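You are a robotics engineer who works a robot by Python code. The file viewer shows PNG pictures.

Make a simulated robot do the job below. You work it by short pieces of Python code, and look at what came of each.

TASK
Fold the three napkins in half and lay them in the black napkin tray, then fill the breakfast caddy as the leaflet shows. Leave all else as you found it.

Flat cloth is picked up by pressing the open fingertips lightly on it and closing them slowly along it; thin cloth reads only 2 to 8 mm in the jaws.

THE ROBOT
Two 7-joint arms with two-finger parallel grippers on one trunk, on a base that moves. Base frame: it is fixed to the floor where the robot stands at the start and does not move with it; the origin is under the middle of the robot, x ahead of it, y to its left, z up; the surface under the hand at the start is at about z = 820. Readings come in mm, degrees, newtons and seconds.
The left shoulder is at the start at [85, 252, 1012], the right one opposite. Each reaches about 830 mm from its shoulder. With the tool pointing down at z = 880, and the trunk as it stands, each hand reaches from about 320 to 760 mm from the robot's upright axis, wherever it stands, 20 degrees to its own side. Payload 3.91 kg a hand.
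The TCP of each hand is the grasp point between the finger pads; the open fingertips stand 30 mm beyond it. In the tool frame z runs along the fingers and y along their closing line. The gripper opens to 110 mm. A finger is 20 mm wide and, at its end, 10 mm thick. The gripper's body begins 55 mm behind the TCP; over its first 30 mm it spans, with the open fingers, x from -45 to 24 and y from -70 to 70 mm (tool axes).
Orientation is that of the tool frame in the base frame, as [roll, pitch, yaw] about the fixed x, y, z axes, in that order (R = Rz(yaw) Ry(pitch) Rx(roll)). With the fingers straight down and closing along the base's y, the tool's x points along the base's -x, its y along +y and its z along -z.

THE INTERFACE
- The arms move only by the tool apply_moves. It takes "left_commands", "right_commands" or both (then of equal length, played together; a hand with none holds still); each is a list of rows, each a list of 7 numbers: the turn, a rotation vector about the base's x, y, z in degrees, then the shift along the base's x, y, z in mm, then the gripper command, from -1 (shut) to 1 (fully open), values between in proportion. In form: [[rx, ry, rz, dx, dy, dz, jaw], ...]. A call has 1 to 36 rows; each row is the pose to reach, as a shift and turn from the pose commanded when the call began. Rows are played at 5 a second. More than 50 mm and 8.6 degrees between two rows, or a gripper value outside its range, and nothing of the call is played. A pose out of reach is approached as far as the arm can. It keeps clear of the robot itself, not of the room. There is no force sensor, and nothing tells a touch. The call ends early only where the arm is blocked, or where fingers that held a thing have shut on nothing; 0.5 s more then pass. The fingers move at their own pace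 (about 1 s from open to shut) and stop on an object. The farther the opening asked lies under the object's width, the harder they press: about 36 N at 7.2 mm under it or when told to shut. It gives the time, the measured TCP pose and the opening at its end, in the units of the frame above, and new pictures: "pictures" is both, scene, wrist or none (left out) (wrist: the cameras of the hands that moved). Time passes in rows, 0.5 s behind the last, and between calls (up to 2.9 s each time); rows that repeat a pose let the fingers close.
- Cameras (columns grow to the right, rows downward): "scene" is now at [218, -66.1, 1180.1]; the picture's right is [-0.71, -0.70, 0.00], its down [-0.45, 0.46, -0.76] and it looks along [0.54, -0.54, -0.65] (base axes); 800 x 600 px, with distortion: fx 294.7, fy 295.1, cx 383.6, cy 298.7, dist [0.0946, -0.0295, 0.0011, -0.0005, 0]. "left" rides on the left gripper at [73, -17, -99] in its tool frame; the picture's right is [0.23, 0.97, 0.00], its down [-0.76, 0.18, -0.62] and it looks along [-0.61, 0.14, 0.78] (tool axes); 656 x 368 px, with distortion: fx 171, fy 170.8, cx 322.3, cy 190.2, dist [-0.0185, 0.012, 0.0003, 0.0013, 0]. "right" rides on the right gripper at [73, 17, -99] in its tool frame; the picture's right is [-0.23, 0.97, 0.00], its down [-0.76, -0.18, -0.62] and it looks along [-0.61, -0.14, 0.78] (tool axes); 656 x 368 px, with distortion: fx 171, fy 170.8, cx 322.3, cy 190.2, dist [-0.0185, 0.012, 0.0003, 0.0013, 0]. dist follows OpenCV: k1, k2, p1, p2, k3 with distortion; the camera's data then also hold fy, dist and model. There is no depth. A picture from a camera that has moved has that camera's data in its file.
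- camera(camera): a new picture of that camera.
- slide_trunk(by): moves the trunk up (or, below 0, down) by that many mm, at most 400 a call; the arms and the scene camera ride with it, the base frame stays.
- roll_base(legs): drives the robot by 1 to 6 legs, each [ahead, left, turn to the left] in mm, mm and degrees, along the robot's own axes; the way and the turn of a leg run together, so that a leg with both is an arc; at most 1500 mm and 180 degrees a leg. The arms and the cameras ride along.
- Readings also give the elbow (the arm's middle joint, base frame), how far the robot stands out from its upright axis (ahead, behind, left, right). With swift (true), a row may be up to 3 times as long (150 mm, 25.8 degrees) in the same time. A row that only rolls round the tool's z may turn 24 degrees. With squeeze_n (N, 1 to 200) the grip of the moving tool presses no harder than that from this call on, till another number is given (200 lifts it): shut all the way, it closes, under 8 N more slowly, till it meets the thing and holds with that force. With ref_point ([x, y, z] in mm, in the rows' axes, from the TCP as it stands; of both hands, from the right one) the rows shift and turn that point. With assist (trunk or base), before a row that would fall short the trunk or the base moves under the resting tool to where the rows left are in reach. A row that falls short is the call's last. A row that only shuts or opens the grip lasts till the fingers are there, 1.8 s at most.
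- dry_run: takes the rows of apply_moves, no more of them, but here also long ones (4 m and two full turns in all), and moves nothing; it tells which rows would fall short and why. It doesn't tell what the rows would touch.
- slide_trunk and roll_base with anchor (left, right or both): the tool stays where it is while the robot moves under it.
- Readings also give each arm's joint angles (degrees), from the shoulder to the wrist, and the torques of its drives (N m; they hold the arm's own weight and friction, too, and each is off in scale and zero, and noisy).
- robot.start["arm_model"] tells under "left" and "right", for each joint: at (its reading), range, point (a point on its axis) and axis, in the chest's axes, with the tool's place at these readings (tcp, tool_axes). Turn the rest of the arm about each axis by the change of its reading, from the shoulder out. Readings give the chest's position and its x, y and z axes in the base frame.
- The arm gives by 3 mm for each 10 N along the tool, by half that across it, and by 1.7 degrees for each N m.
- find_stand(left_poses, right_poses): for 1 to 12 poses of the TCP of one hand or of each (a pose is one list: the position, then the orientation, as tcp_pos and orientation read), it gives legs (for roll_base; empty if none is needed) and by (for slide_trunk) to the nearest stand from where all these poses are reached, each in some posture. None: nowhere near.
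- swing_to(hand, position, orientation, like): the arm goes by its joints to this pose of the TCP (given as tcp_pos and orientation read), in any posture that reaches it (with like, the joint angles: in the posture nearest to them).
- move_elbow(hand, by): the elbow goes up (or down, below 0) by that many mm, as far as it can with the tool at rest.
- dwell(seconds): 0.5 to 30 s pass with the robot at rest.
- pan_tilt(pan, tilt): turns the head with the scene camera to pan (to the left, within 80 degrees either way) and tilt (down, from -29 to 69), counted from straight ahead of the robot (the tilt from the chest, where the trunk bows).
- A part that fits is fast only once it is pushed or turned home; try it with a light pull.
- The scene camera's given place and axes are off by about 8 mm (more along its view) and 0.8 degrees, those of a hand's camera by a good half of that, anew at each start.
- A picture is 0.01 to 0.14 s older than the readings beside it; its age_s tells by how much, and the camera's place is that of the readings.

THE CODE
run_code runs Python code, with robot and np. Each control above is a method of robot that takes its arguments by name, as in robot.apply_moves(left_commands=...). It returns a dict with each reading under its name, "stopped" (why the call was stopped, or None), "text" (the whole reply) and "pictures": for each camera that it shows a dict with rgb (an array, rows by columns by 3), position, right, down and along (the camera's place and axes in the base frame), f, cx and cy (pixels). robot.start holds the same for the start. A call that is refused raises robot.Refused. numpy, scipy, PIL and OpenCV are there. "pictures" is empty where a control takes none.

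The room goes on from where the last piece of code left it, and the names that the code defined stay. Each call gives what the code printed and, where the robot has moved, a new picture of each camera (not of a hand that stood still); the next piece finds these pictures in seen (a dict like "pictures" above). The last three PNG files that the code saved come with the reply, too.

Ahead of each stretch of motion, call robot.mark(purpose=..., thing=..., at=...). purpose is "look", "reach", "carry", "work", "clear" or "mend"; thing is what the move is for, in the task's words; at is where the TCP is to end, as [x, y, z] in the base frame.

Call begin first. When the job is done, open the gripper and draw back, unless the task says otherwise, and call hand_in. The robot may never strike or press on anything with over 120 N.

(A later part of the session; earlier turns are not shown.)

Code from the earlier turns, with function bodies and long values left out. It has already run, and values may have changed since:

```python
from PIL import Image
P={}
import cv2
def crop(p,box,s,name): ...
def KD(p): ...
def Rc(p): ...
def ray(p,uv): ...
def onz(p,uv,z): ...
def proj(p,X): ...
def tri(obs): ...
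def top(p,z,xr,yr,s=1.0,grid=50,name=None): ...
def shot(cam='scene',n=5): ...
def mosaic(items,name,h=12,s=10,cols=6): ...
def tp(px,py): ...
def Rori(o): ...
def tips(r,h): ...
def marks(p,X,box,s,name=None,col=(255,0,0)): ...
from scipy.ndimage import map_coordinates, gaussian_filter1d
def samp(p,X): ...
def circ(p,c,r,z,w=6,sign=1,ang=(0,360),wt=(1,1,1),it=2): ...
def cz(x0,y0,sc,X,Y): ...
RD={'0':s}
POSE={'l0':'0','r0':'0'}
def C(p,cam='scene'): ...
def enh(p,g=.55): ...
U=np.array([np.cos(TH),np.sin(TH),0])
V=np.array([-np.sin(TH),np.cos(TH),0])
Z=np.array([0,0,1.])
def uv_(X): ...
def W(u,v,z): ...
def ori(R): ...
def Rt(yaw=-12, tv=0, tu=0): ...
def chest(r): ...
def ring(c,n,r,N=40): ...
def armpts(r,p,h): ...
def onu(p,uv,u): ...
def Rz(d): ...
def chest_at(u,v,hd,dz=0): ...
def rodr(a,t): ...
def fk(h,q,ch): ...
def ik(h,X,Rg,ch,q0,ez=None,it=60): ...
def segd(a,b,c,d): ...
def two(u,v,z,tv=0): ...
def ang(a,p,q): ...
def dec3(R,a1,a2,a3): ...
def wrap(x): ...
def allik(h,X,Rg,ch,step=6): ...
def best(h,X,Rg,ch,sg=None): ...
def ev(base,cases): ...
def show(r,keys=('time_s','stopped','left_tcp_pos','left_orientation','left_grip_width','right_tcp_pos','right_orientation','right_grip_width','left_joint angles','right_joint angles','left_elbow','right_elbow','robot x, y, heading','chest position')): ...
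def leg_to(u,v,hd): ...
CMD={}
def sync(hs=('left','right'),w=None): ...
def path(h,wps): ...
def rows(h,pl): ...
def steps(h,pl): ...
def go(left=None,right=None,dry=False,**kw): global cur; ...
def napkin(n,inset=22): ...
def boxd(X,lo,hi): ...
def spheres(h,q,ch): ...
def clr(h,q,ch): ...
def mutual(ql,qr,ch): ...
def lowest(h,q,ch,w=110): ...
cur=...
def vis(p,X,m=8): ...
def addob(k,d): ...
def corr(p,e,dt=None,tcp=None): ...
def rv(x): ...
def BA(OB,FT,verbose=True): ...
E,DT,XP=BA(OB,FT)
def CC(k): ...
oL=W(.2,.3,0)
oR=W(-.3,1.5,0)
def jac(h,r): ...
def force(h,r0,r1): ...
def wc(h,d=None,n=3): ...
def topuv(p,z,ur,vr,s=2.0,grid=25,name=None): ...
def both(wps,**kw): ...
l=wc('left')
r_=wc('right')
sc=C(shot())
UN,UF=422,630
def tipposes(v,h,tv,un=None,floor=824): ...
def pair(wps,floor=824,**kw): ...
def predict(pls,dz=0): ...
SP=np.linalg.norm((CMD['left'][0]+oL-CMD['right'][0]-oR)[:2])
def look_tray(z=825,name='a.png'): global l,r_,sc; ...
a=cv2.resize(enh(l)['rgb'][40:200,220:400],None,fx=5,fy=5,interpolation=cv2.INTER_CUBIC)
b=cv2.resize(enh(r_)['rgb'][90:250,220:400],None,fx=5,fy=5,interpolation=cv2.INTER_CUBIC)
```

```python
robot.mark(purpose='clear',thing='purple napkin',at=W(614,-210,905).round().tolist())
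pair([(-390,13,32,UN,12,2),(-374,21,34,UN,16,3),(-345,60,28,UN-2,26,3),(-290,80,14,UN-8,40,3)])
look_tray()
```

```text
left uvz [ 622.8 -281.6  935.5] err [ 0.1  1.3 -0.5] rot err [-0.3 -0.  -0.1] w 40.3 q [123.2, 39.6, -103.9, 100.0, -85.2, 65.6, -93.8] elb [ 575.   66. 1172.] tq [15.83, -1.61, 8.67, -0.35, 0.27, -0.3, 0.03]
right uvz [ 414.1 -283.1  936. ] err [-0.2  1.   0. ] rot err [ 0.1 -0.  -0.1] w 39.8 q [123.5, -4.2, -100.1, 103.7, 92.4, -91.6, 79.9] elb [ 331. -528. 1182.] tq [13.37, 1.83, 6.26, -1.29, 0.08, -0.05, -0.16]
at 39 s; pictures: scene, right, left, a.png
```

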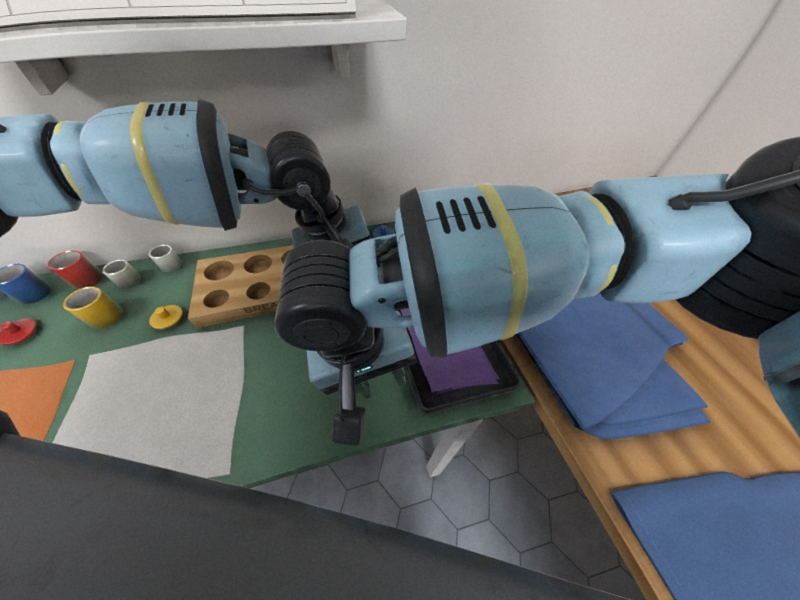

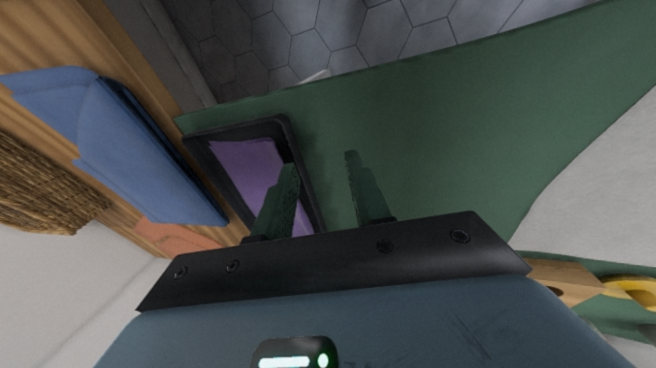

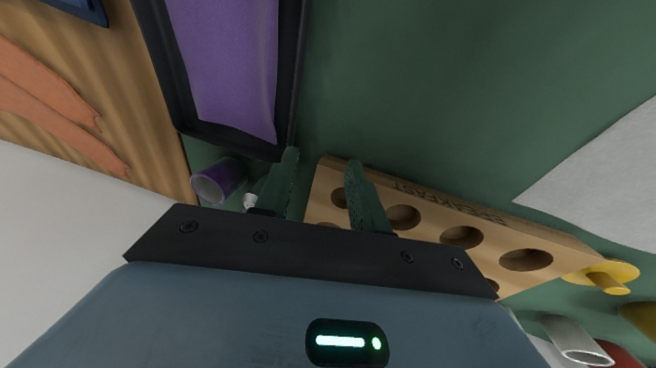

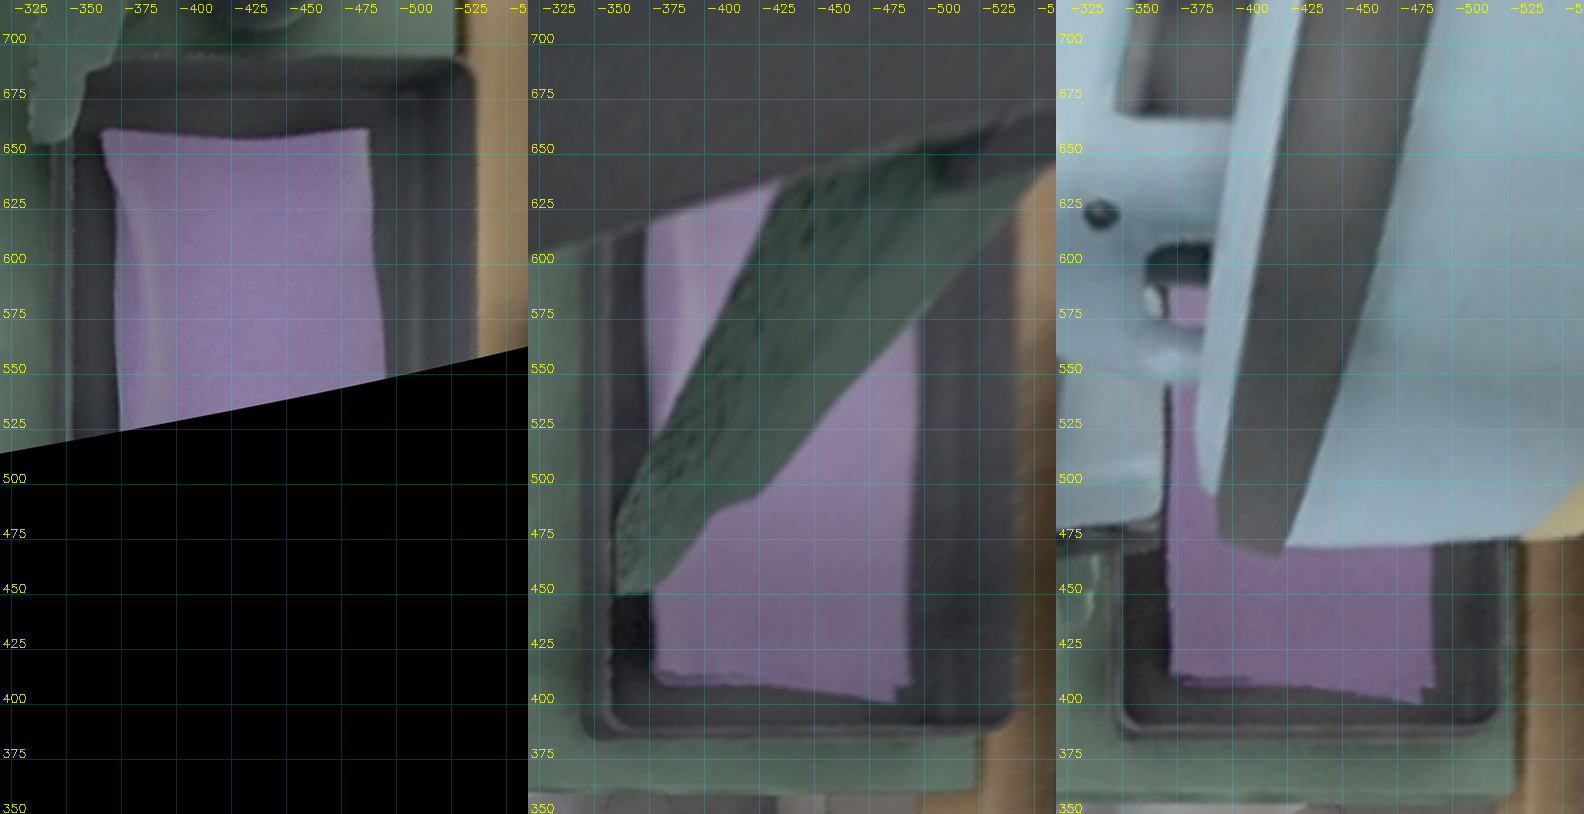

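```python
l=wc('left',n=10)
def stretch(im,lo=2,hi=99.5):
    a,b=np.percentile(im,[lo,hi]);return np.clip((im.astype(float)-a)/(b-a)*255,0,255).astype(np.uint8)
Image.fromarray(cv2.resize(stretch(l['rgb'][0:160,150:310]),None,fx=7,fy=7,interpolation=cv2.INTER_CUBIC)).save('a.png')
Image.fromarray(np.hstack([topuv(enh(p,.5),838,(350,720),(-560,-320),2.2) for p in(l,sc,CC('s6'))])).save('b.png')
```

```text
at 39 s; pictures: a.png, b.png
```

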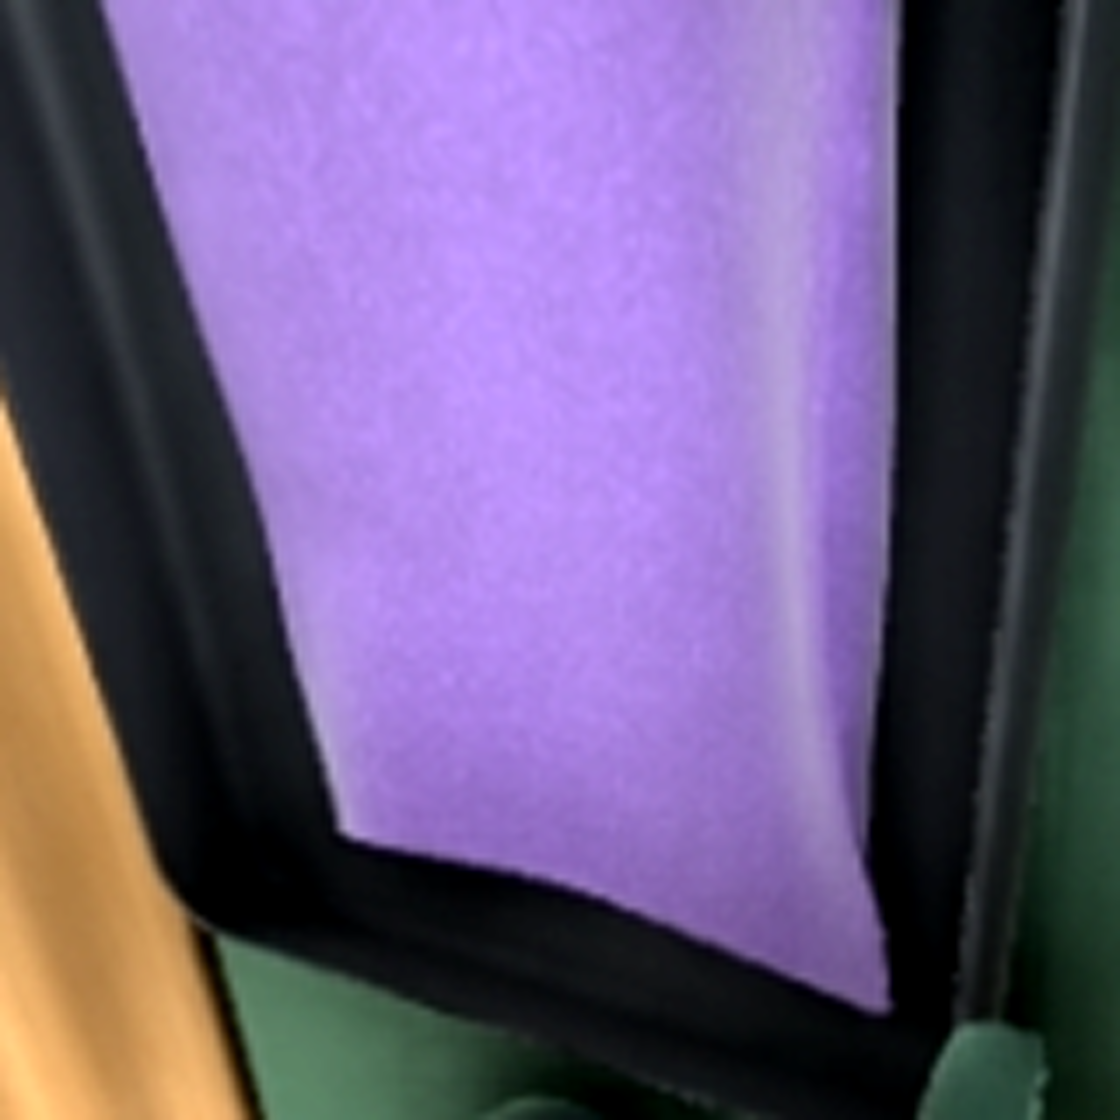

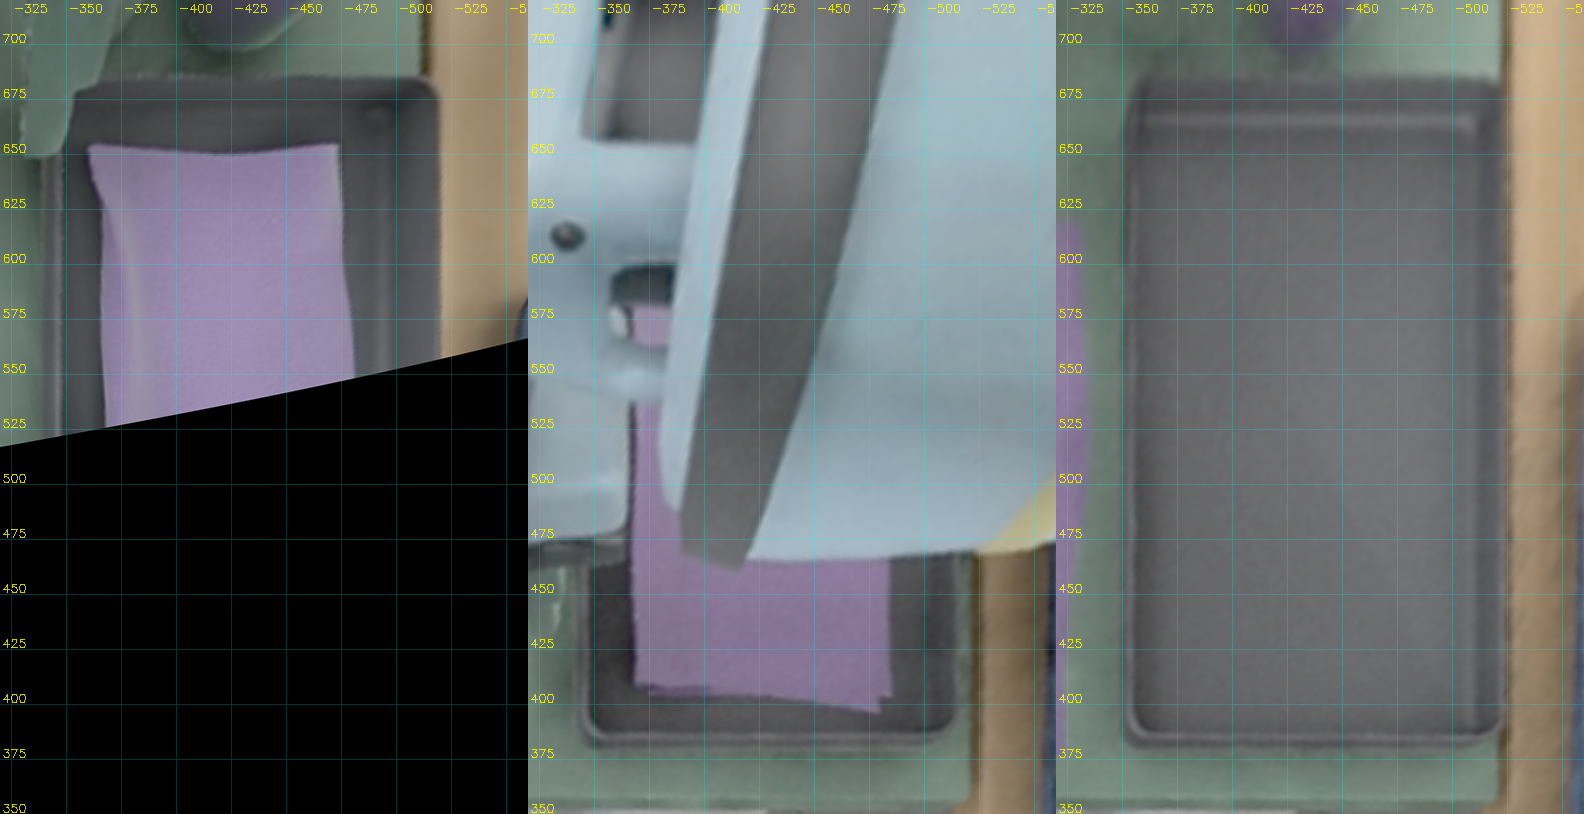

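```python
lA=l;rA=wc('right',n=8)
Fw,Nw,yww=napkin('w');sh=W(0,-262,0);print(uv_(Fw),uv_(Nw),yww)
robot.mark(purpose='reach',thing='white napkin',at=(Fw+900*Z).round().tolist())
go([(Fw+sh+900*Z,Rt(yww),50,4)],[(Nw+sh+900*Z,Rt(yww),50,4)])
lB=wc('left',n=12)
def edge_v(p,us,z,v0=-510,v1=-465):
    o=[];vs=np.arange(v0,v1,.2)
    for u in us:
        c=np.mean([samp(p,W(u+d,0,z)+vs[:,None]*V) for d in(-2,0,2)],0).sum(1)
        g=gaussian_filter1d(c,6,order=1,mode='nearest');i=g.argmax();w=np.maximum(g-g[i]*.5,0);o.append((w*vs).sum()/w.sum())
    return np.array(o)
us=np.arange(560,660,8.)
for z in(825,829,833):
    print(z,(edge_v(lA,us,z)-edge_v(lB,us,z)).round(1))
print(edge_v(lA,us,827).round(1))
Image.fromarray(np.hstack([topuv(enh(p,.6),827,(500,700),(-530,-340),4) for p in(lA,lB)])).save('a.png')
```

```text
[615.68470989  58.61066056   0.        ] [406.56501025  65.11744824   0.        ] -13.78219091681076
left uvz [ 615.7 -202.7  898.6] err [ 0.   0.7 -1.4] rot err [-0.  -0.1 -0. ] w 50.4 q [124.2, 43.7, -110.9, 104.9, -88.1, 73.9, -94.8] elb [ 570.   91. 1173.] tq [14.96, -1.44, 8.33, -0.35, 0.09, 0.0, 0.08]
right uvz [ 406.3 -196.3  899.7] err [-0.3  0.6 -0.3] rot err [-0.1  0.1 -0.2] w 49.8 q [114.8, -10.4, -98.9, 99.7, 87.6, -81.7, 85.2] elb [ 341. -494. 1136.] tq [13.03, 1.49, 6.72, -0.09, 0.03, 0.22, -0.19]
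code41:10: RuntimeWarning: invalid value encountered in scalar divide
  g=gaussian_filter1d(c,6,order=1,mode='nearest');i=g.argmax();w=np.maximum(g-g[i]*.5,0);o.append((w*vs).sum()/w.sum())
825 [  nan   nan   nan -19.5 -12.8   9.4  -0.2  20.4  -7.1 -13.5   9.6   7.5
   4.6]
829 [  nan   nan   nan -18.6 -10.1  10.8  22.4   nan  -3.1  -2.   12.3  10.1
   2.7]
833 [  nan   nan   nan -17.5  -8.9  12.4  28.9   nan   0.8   2.9  -1.7  -1.2
   0.9]
[-492.3 -491.9 -491.  -490.1 -488.8 -487.5 -486.8 -486.8 -487.1 -486.7
 -486.  -485.3 -484.8]
at 40 s; pictures: scene, right, left, a.png
```

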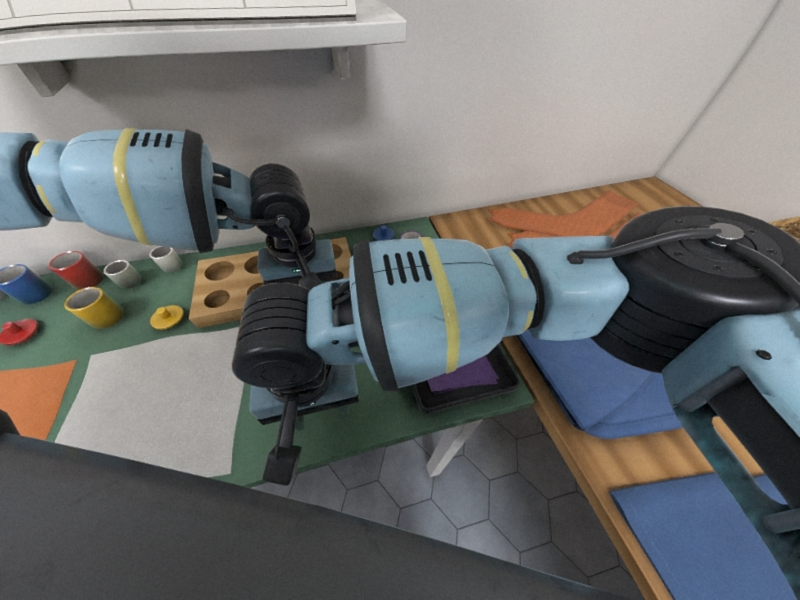

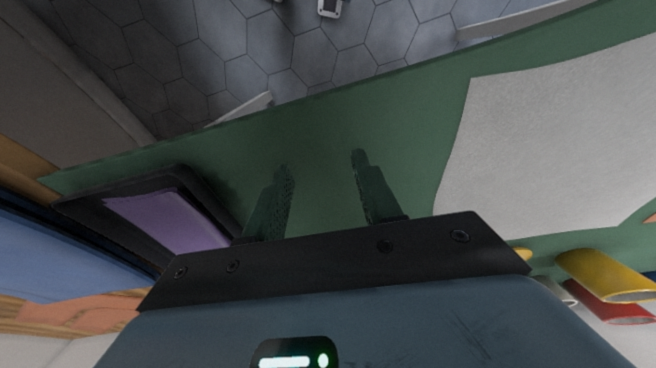

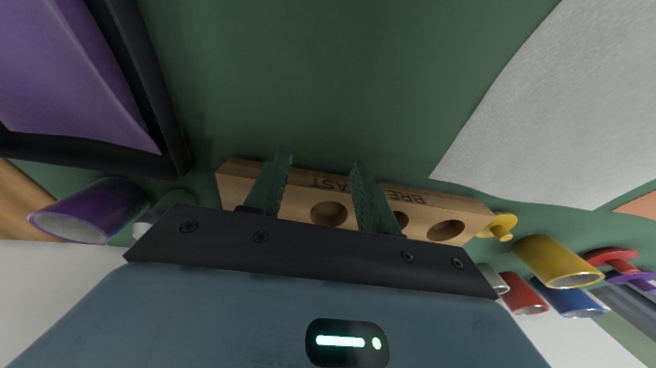

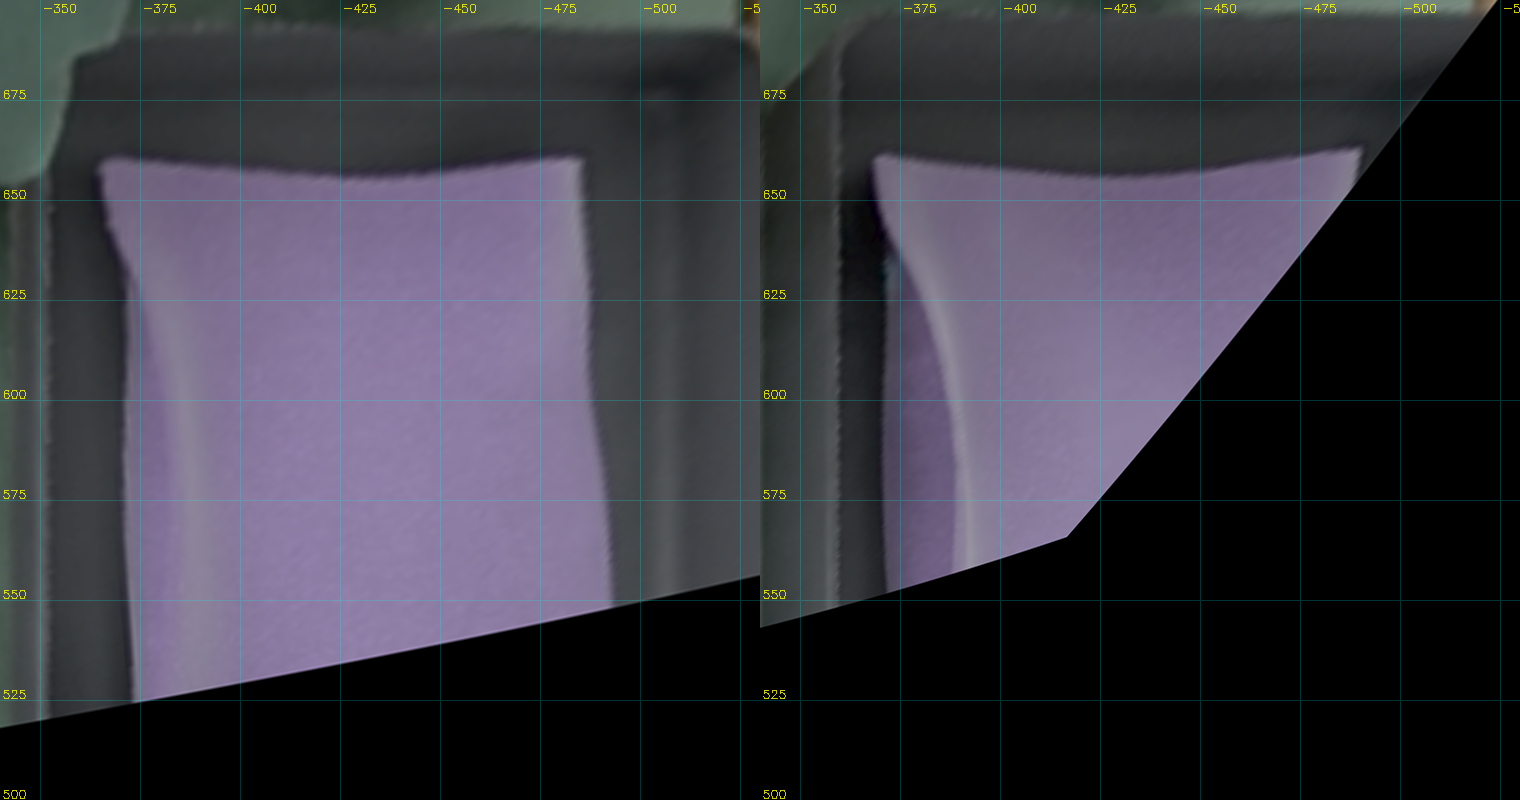

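```python
def edge_u(p,v,u0,u1,z=820.5):
    us=np.arange(u0,u1,.2);c=np.mean([samp(p,W(0,v+d,z)+us[:,None]*U) for d in(-3,0,3)],0)
    g=np.linalg.norm(gaussian_filter1d(c,6,axis=0,order=1,mode='nearest'),axis=1);i=g.argmax();w=np.maximum(g-g[i]*.6,0);return (w*us).sum()/w.sum()
for n in 'wo':
    F,N,yw=napkin(n,0);f=uv_(F);m=uv_(N);print(n,f,m)
    for k in('s1','s3','s4','l0','s6'):
        print(k,[round(edge_u(CC(k),f[1]+d,f[0]-13,f[0]+13),1) for d in(-25,0,25)],[round(edge_u(CC(k),m[1]+d,m[0]-13,m[0]+16),1) for d in(-25,0,25)])
STAND=uv_([*cur['robot x, y, heading'][:2],0])[:2];HD=cur['robot x, y, heading'][2];print(STAND,HD)
def roll(u,v,hd):
    global cur
    x,y,h=cur['robot x, y, heading']
    cur=robot.roll_base(legs=[leg_to(u,v,hd)]);x2,y2,h2=cur['robot x, y, heading']
    print('base',uv_([x2,y2,0]).round(1),h2,cur['stopped']);sync();print({k:uv_(v[0]).round(1) for k,v in CMD.items()},cur['left_grip_width'],cur['right_grip_width'])
roll(STAND[0],STAND[1]+262,HD)
```

```text
w [637.67406795  57.92645872   0.        ] [384.57565219  65.80165008   0.        ]
s1 [np.float64(642.1), np.float64(644.2), np.float64(643.9)] [np.float64(390.7), np.float64(390.8), np.float64(392.1)]
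s3 [np.float64(642.7), np.float64(644.5), np.float64(643.7)] [np.float64(390.6), np.float64(390.8), np.float64(392.2)]
s4 [np.float64(642.8), np.float64(645.0), np.float64(644.1)] [np.float64(390.5), np.float64(390.5), np.float64(391.9)]
l0 [np.float64(632.7), np.float64(644.5), np.float64(644.2)] [np.float64(391.2), np.float64(391.3), np.float64(392.6)]
s6 [np.float64(642.7), np.float64(645.1), np.float64(644.0)] [np.float64(396.7), np.float64(389.6), np.float64(377.2)]
o [639.74583015 326.45498564   0.        ] [386.22759043 334.06644202   0.        ]
s1 [np.float64(644.4), np.float64(645.9), np.float64(645.5)] [np.float64(391.9), np.float64(392.0), np.float64(394.0)]
s3 [np.float64(628.3), np.float64(639.5), np.float64(645.3)] [np.float64(392.0), np.float64(392.2), np.float64(394.3)]
s4 [np.float64(646.7), np.float64(646.2), np.float64(645.6)] [np.float64(391.7), np.float64(392.1), np.float64(394.2)]
l0 [np.float64(644.2), np.float64(646.5), np.float64(646.1)] [np.float64(392.2), np.float64(392.4), np.float64(393.6)]
code42:3: RuntimeWarning: invalid value encountered in scalar divide
  g=np.linalg.norm(gaussian_filter1d(c,6,axis=0,order=1,mode='nearest'),axis=1);i=g.argmax();w=np.maximum(g-g[i]*.6,0);return (w*us).sum()/w.sum()
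s6 [np.float64(644.2), np.float64(648.6), np.float64(651.5)] [np.float64(388.3), np.float64(382.5), np.float64(nan)]
[  74.64802029 -177.55991402] -39.2
base [73.9 89.3  0. ] -38.8 None
{'left': array([616.6,  62. , 899.3]), 'right': array([407.8,  68. , 899.7])} 50.4 49.8
at 43 s; pictures: scene, right, left
```

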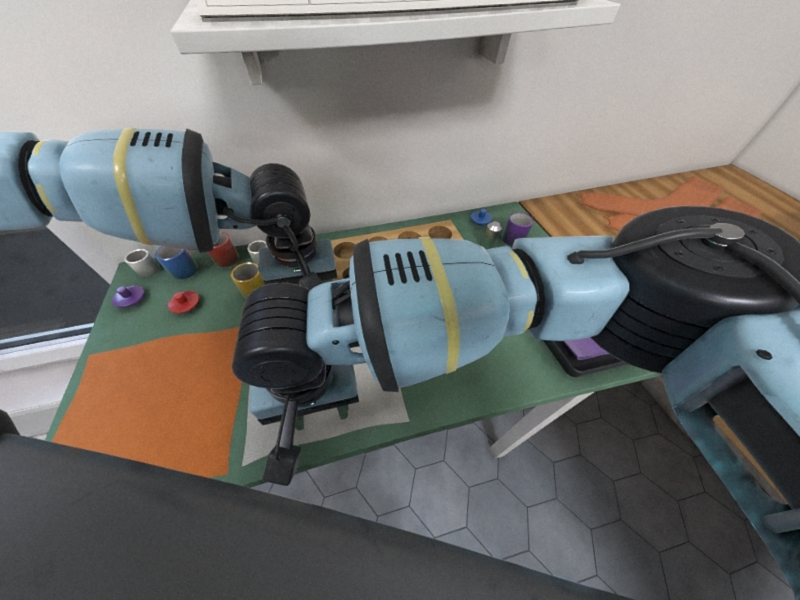

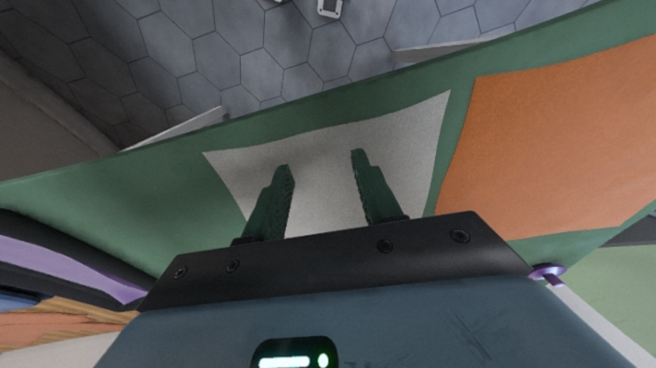

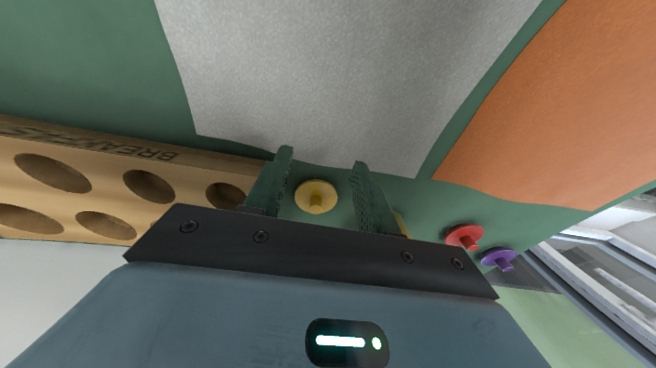

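```python
P['l7']=shot('left');P['r7']=shot('right');P['s8']=shot();RD['7']=cur;POSE['l7']='7';POSE['r7']='7'
DT['7','left']=DT['5','left'];DT['7','right']=DT['5','right']
it=[(k+n,P[k],proj(CC(k),XP[n])[0]) for k,ns in(('l7',('wFL','wFR','oFR','oFL')),('r7',('wNL','wNR','oNR')),('s8',('oFL','wNL','wNR'))) for n in ns]
mosaic(it,'a.png')
crop(enh(P['r7']),(0,200,170,320),8,'b.png')
```

```text
at 43 s; pictures: a.png, b.png
```

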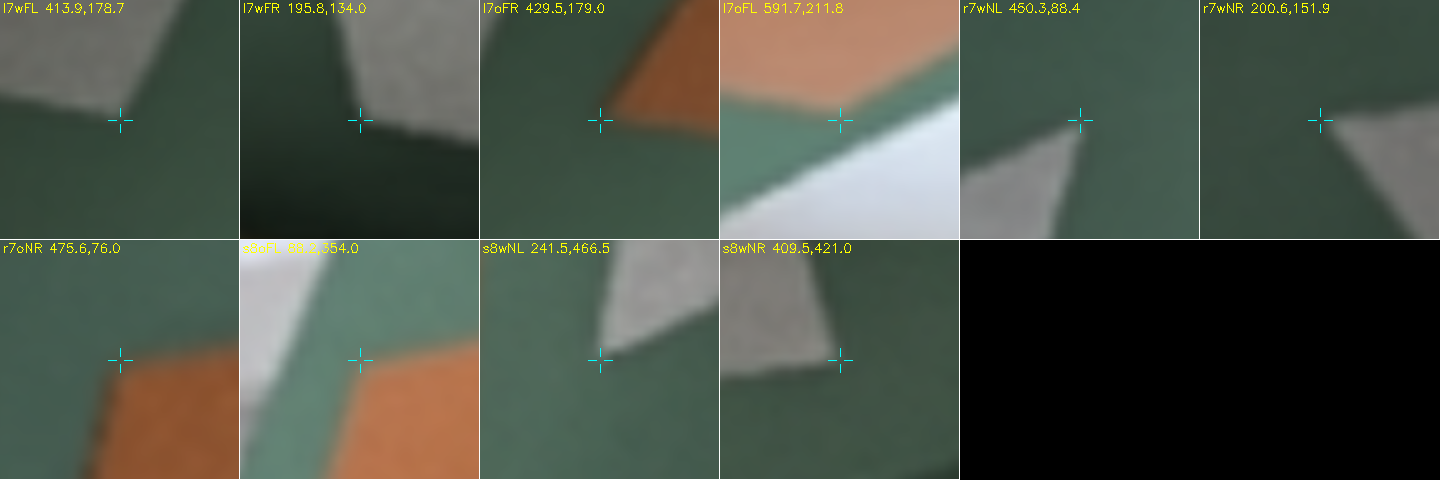

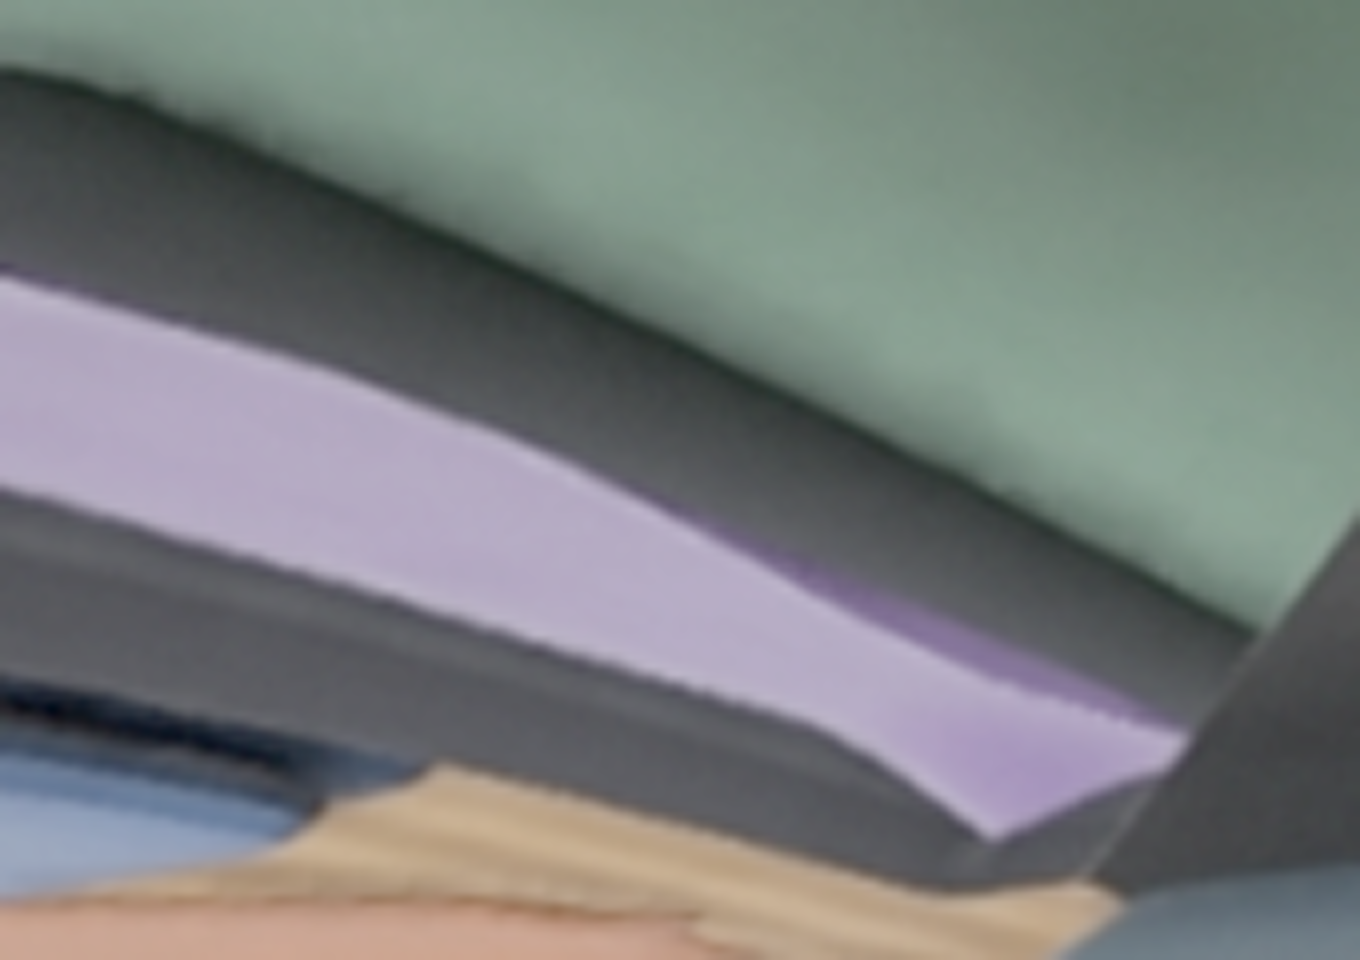

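```python
X,e=tri([(CC('r7'),cz(0,200,8,992,843)),(lA,cz(150,0,7,338,833)),(lB,proj(lB,W(663,-490,827))[0])]);print(uv_(X).round(1),e)
# height of the right edge along u: intersect rays of the grazing view with the sheet of rays of the earlier view
ev_=edge_v(lA,np.arange(552,660,4.),827);eu=np.arange(552,660,4.)
for q in[(0,487),(300,578),(600,665),(800,720),(900,770),(960,818)]:
    best_=None
    for z in np.arange(820,845,.25):
        Y=onz(CC('r7'),cz(0,200,8,*q),z)[0];Y2=uv_(onz(lA,proj(lA,Y),827)[0]);d=abs(Y2[1]-np.interp(Y2[0],eu,ev_))
        if best_ is None or d<best_[0]:best_=(d,uv_(Y).round(1))
    print(q,best_[1])
```

```text
[ 652.3 -466.   843.5] [array([-0.4, -0.5]), array([1.7, 1.1]), array([-4.6,  0.3])]
(0, 487) [ 462.6 -474.7  831.5]
(300, 578) [ 508.4 -491.2  828.5]
(600, 665) [ 561.3 -491.1  828.2]
(800, 720) [ 602.3 -486.4  827.8]
(900, 770) [ 628.6 -481.5  832. ]
(960, 818) [ 645.2 -471.8  839.8]
at 43 s; pictures: none, as the robot has not moved
```

```python
def online(n,u):
    F,N,yw=napkin(n,0);f=uv_(F);m=uv_(N);return W(u,m[1]+(f[1]-m[1])*(u-m[0])/(f[0]-m[0]),0),yw
F,yw=online('w',631.5);N,_=online('w',404)
robot.mark(purpose='reach',thing='white napkin',at=(F+851*Z).round().tolist())
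go([(F-oL+862*Z,Rt(yw),50,3),(F-oL+851*Z,None,50,3)],[(N-oR+862*Z,Rt(yw),50,3),(N-oR+851*Z,None,50,3)])
robot.mark(purpose='work',thing='white napkin',at=(F+851*Z).round().tolist())
cl=[(None,None,15,7),(None,None,0,1),(None,None,0,1)]
r=go(cl,cl)
if r['stopped']: sync()
l=wc('left');r_=wc('right')
Image.fromarray(np.hstack([topuv(enh(p,.7),820,(350,675),(-90,220),2.2) for p in(l,r_)])).save('a.png')
```

```text
left uvz [631.6  57.5 854.1] err [ 0.3 -0.4  3.1] rot err [-0.  -0.2  0.2] w 50.4 q [118.8, 41.4, -111.8, 99.2, -91.2, 70.0, -97.0] elb [ 574.  342. 1149.] tq [12.32, -1.64, 6.77, -0.01, 0.06, -0.36, 0.01]
right uvz [404.6  63.3 854.2] err [ 0.3 -0.4  3.2] rot err [-0.1 -0.1 -0. ] w 49.8 q [110.4, -10.1, -103.5, 98.9, 82.6, -78.5, 85.2] elb [ 341. -231. 1109.] tq [9.76, -0.09, 4.85, -0.25, 0.11, 0.48, -0.18]
left uvz [631.3  56.5 854. ] err [ 0.  -1.3  3. ] rot err [-0.3 -0.2 -0.1] w 2.0 q [118.8, 41.4, -111.7, 99.3, -91.3, 69.9, -97.2] elb [ 574.  342. 1149.] tq [12.68, -0.94, 6.57, -0.03, 0.07, -0.13, -0.03]
right uvz [404.4  64.1 853.8] err [0.1 0.4 2.8] rot err [ 0.1 -0.  -0.1] w 2.0 q [110.3, -10.1, -103.4, 98.9, 82.6, -78.5, 85.3] elb [ 342. -231. 1108.] tq [10.76, 0.34, 4.92, 0.03, 0.17, 0.18, -0.14]
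at 48 s; pictures: scene, right, left, a.png
```

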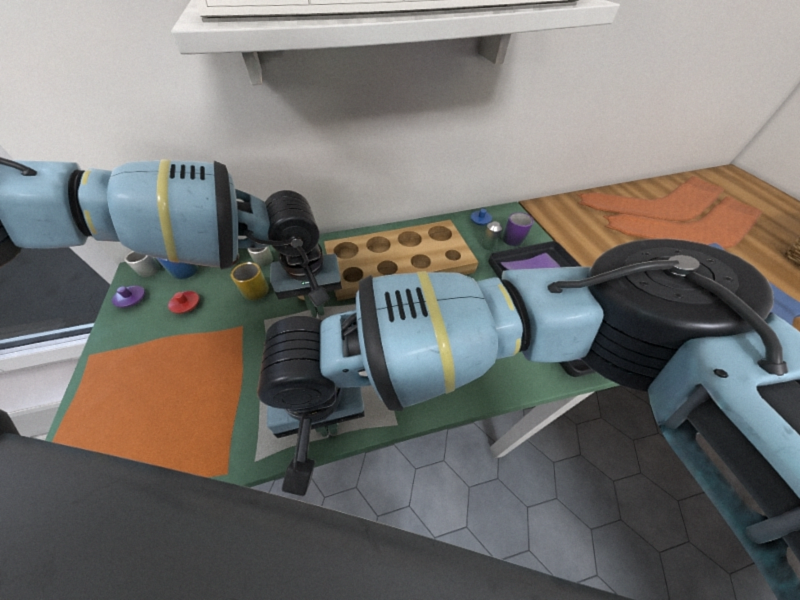

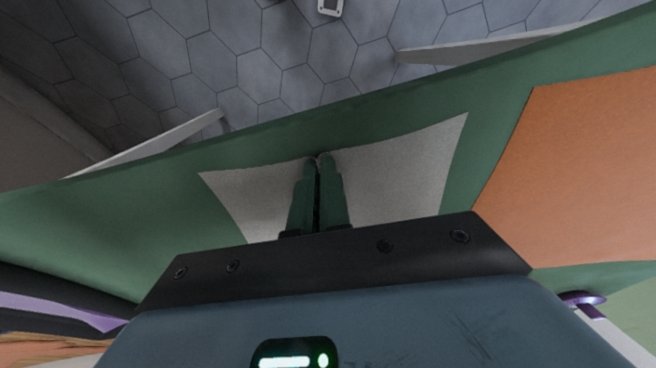

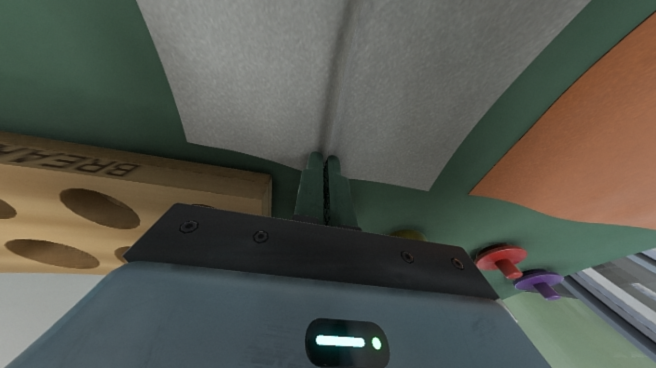

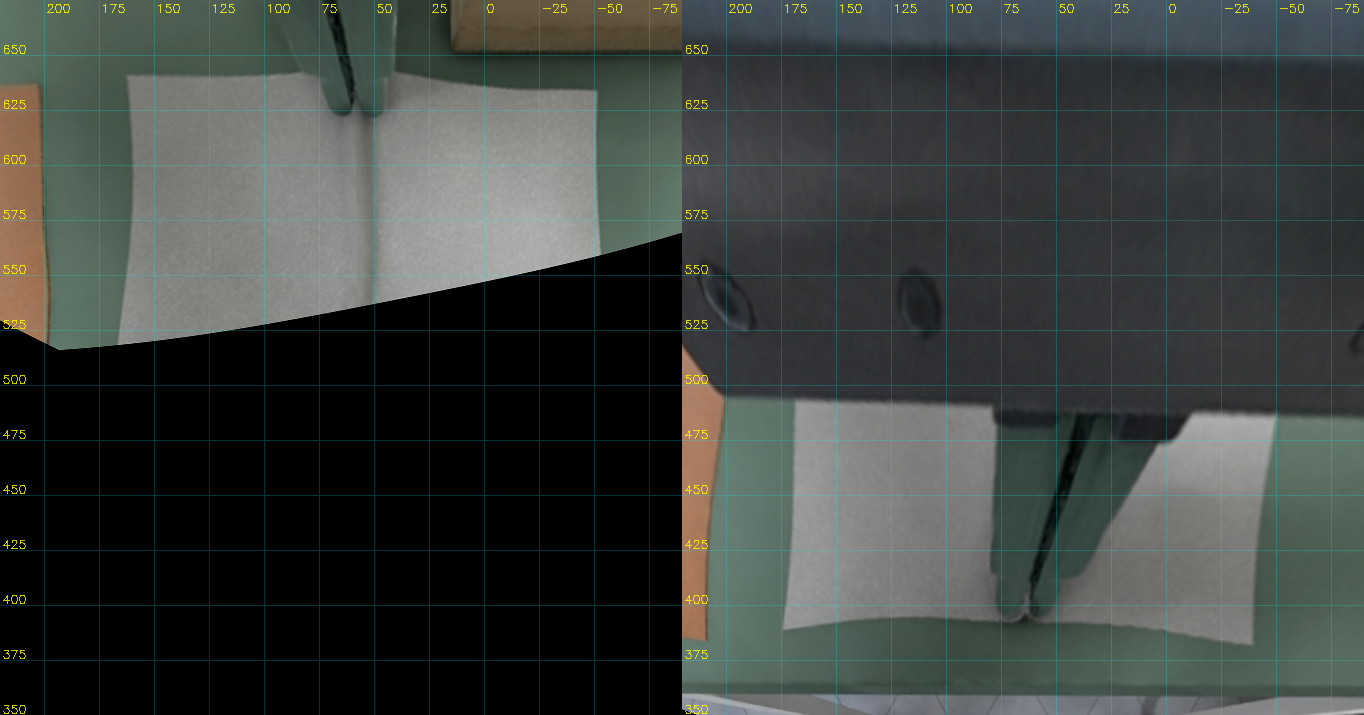

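```python
def lift_wps(vc):
    global SP
    SP=np.linalg.norm((CMD['left'][0]+oL-CMD['right'][0]-oR)[:2])
    a,b=tipposes(vc-85,134,20,345)
    Lw=[(CMD['left'][0]+W(0,0,22),None,0,2),(CMD['left'][0]+W(-12,0,100),None,0,4),(a,Rt(-12,20),0,5)]
    Rw=[(CMD['right'][0]+W(0,0,22),None,0,2),(CMD['right'][0]+W(-12,0,100),None,0,4),(b,Rt(-12,20),0,5)]
    return Lw,Rw
Lw,Rw=lift_wps(62);pls=go(Lw,Rw,dry=True);predict(pls);print(SP,[round(np.linalg.norm(a[0]+oL-b[0]-oR),1) for a,b in zip(pls['left'],pls['right'])])
```

```text
{'left': (11, (np.float64(24.9), np.float64(4.0))), 'right': (11, (np.float64(26.8), np.float64(4.0)))}
every row is in reach
[(82, 78), (74, 78), (64, 78), (52, 78), (42, 78), (37, 78), (42, 78), (42, 78), (45, 78), (45, 78), (45, 78)]
227.610100605095 [np.float64(227.6), np.float64(227.6), np.float64(227.6), np.float64(227.6), np.float64(227.6), np.float64(227.6), np.float64(227.6), np.float64(227.6), np.float64(227.6), np.float64(227.6), np.float64(227.6)]
at 48 s; pictures: scene
```

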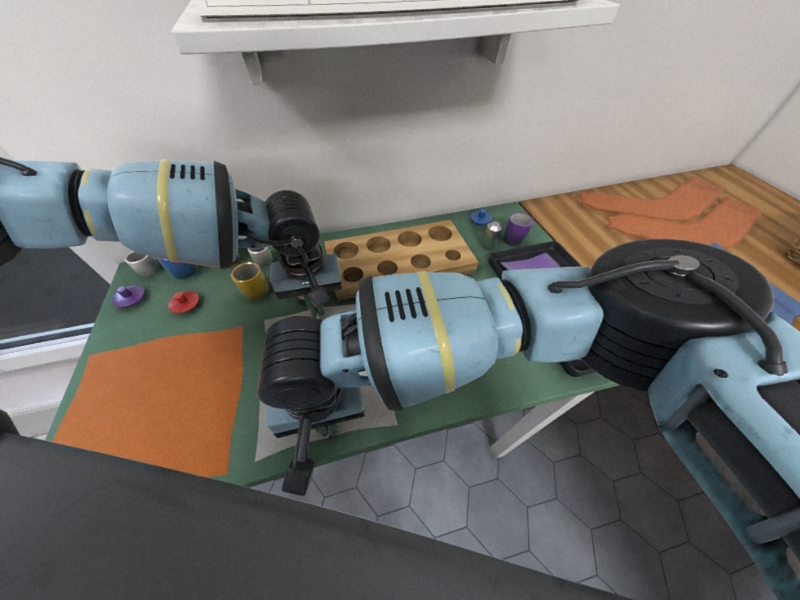

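```python
robot.mark(purpose='work',thing='white napkin',at=Lw[-1][0].round().tolist())
r=go(Lw,Rw)
def slide_clear(dv):
    c,A=chest(cur);return min(min(clr(h,cur[h+'_joint angles'],(c+V*d,A)).values()) for d in np.linspace(0,dv,12) for h in('left','right'))
print(slide_clear(-267))
if not r['stopped'] and slide_clear(-267)>22 and min(r['left_grip_width'],r['right_grip_width'])>1:
    robot.mark(purpose='carry',thing='white napkin',at=tipposes(-400,18,32,412)[0].round().tolist())
    roll(STAND[0],STAND[1]-3,HD)
```

```text
left uvz [571.9 -13.5 989.6] err [-0.5 -0.7  0.5] rot err [-0.1  0.1 -0.2] w 2.0 q [128.2, 44.4, -101.3, 113.2, -84.5, 64.2, -85.3] elb [ 567.  360. 1195.] tq [13.79, -1.14, 8.62, -0.41, 0.07, -0.4, -0.03]
right uvz [344.8 -14.6 989.1] err [-0.5 -0.6  0. ] rot err [ 0.1 -0.1 -0.2] w 2.0 q [130.6, -5.6, -95.1, 115.5, 101.4, -97.8, 92.6] elb [ 328. -252. 1227.] tq [11.14, 2.83, 5.85, -2.42, 0.26, -0.36, -0.2]
27
base [  78.3 -183.3    0. ] -39.1 None
{'left': array([ 573.4, -283.5,  989.4]), 'right': array([ 346.3, -284.3,  989.3])} 2.0 2.0
at 54 s; pictures: scene, right, left
```

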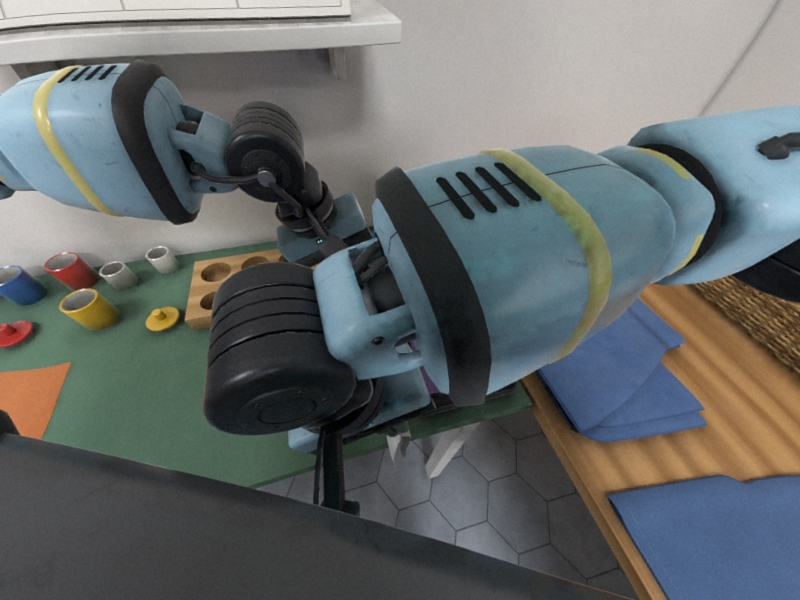

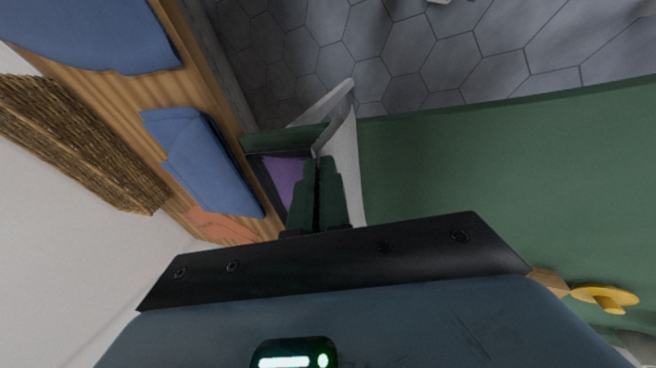

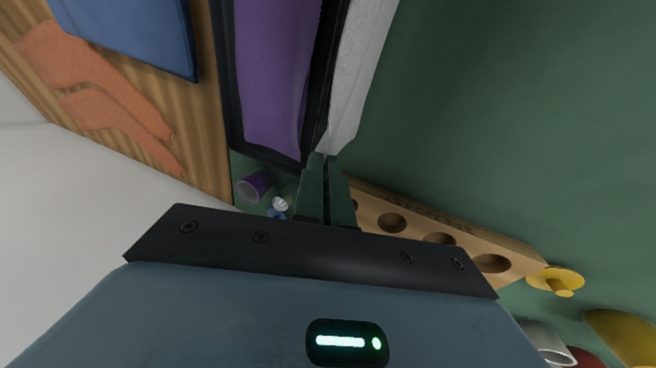

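```python
UN=417
wp=[(-440,132,30,375,0,5),(-530,126,32,410,0,4),(-536,112,32,UN,0,2),(-495,110,32,UN,0,3),(-458,97,32,UN,0,3)]
pls=pair(wp,dry=True);predict(pls)
```

```text
{'left': (17, (np.float64(31.3), np.float64(2.0))), 'right': (17, (np.float64(31.5), np.float64(2.0)))}
every row is in reach
[(23, 79), (21, 79), (20, 79), (20, 79), (20, 78), (20, 78), (21, 78), (22, 78), (24, 78), (28, 78), (33, 78), (32, 78), (30, 78), (29, 78), (29, 78), (32, 78), (35, 78)]
at 56 s; pictures: scene
```

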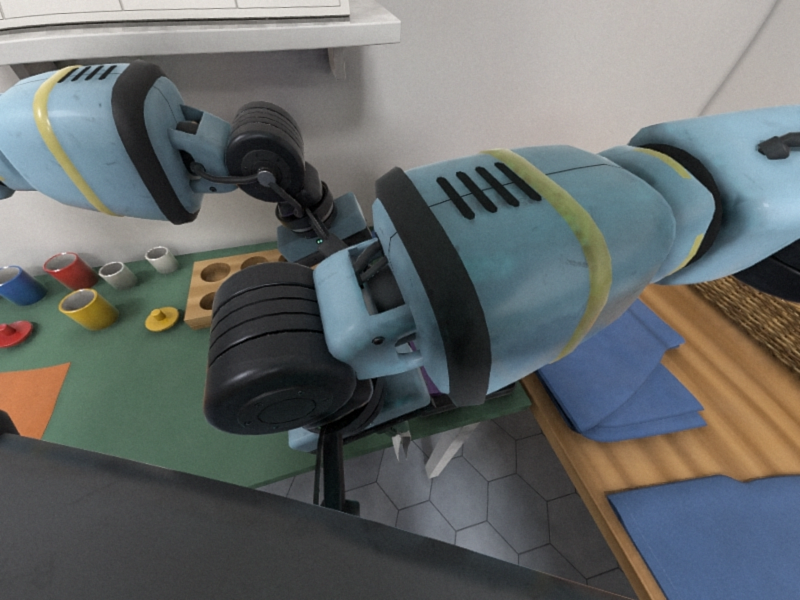

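```python
wp=[(-440,135,30,373,0,5),(-530,129,32,408,0,4),(-536,112,32,UN,0,2),(-495,110,32,UN,0,3),(-458,97,32,UN,0,3)]
pair(wp)
look_tray(829)
a=cv2.resize(enh(l,.8)['rgb'][40:200,260:400],None,fx=5,fy=5,interpolation=cv2.INTER_CUBIC)
b=cv2.resize(enh(r_,.8)['rgb'][80:180,280:380],None,fx=8,fy=8,interpolation=cv2.INTER_CUBIC)
Image.fromarray(np.hstack([a,b])).save('b.png')
```

```text
left uvz [ 644.4 -443.4  948.7] err [-0.  -1.3 -0.6] rot err [ 0.1 -0.   0. ] w 2.0 q [116.0, 22.1, -96.6, 77.8, -83.6, 52.0, -99.2] elb [ 576.  -44. 1144.] tq [18.82, 0.07, 9.24, 0.08, 0.25, -0.39, 0.04]
right uvz [ 417.8 -444.4  949.3] err [ 0.5 -1.2  0. ] rot err [ 0.1 -0.   0. ] w 2.0 q [131.6, 8.8, -111.4, 111.0, 88.3, -97.5, 71.8] elb [ 294. -602. 1226.] tq [13.69, 2.61, 5.88, -1.88, -0.07, -0.4, -0.2]
at 60 s; pictures: scene, right, left, a.png, b.png
```

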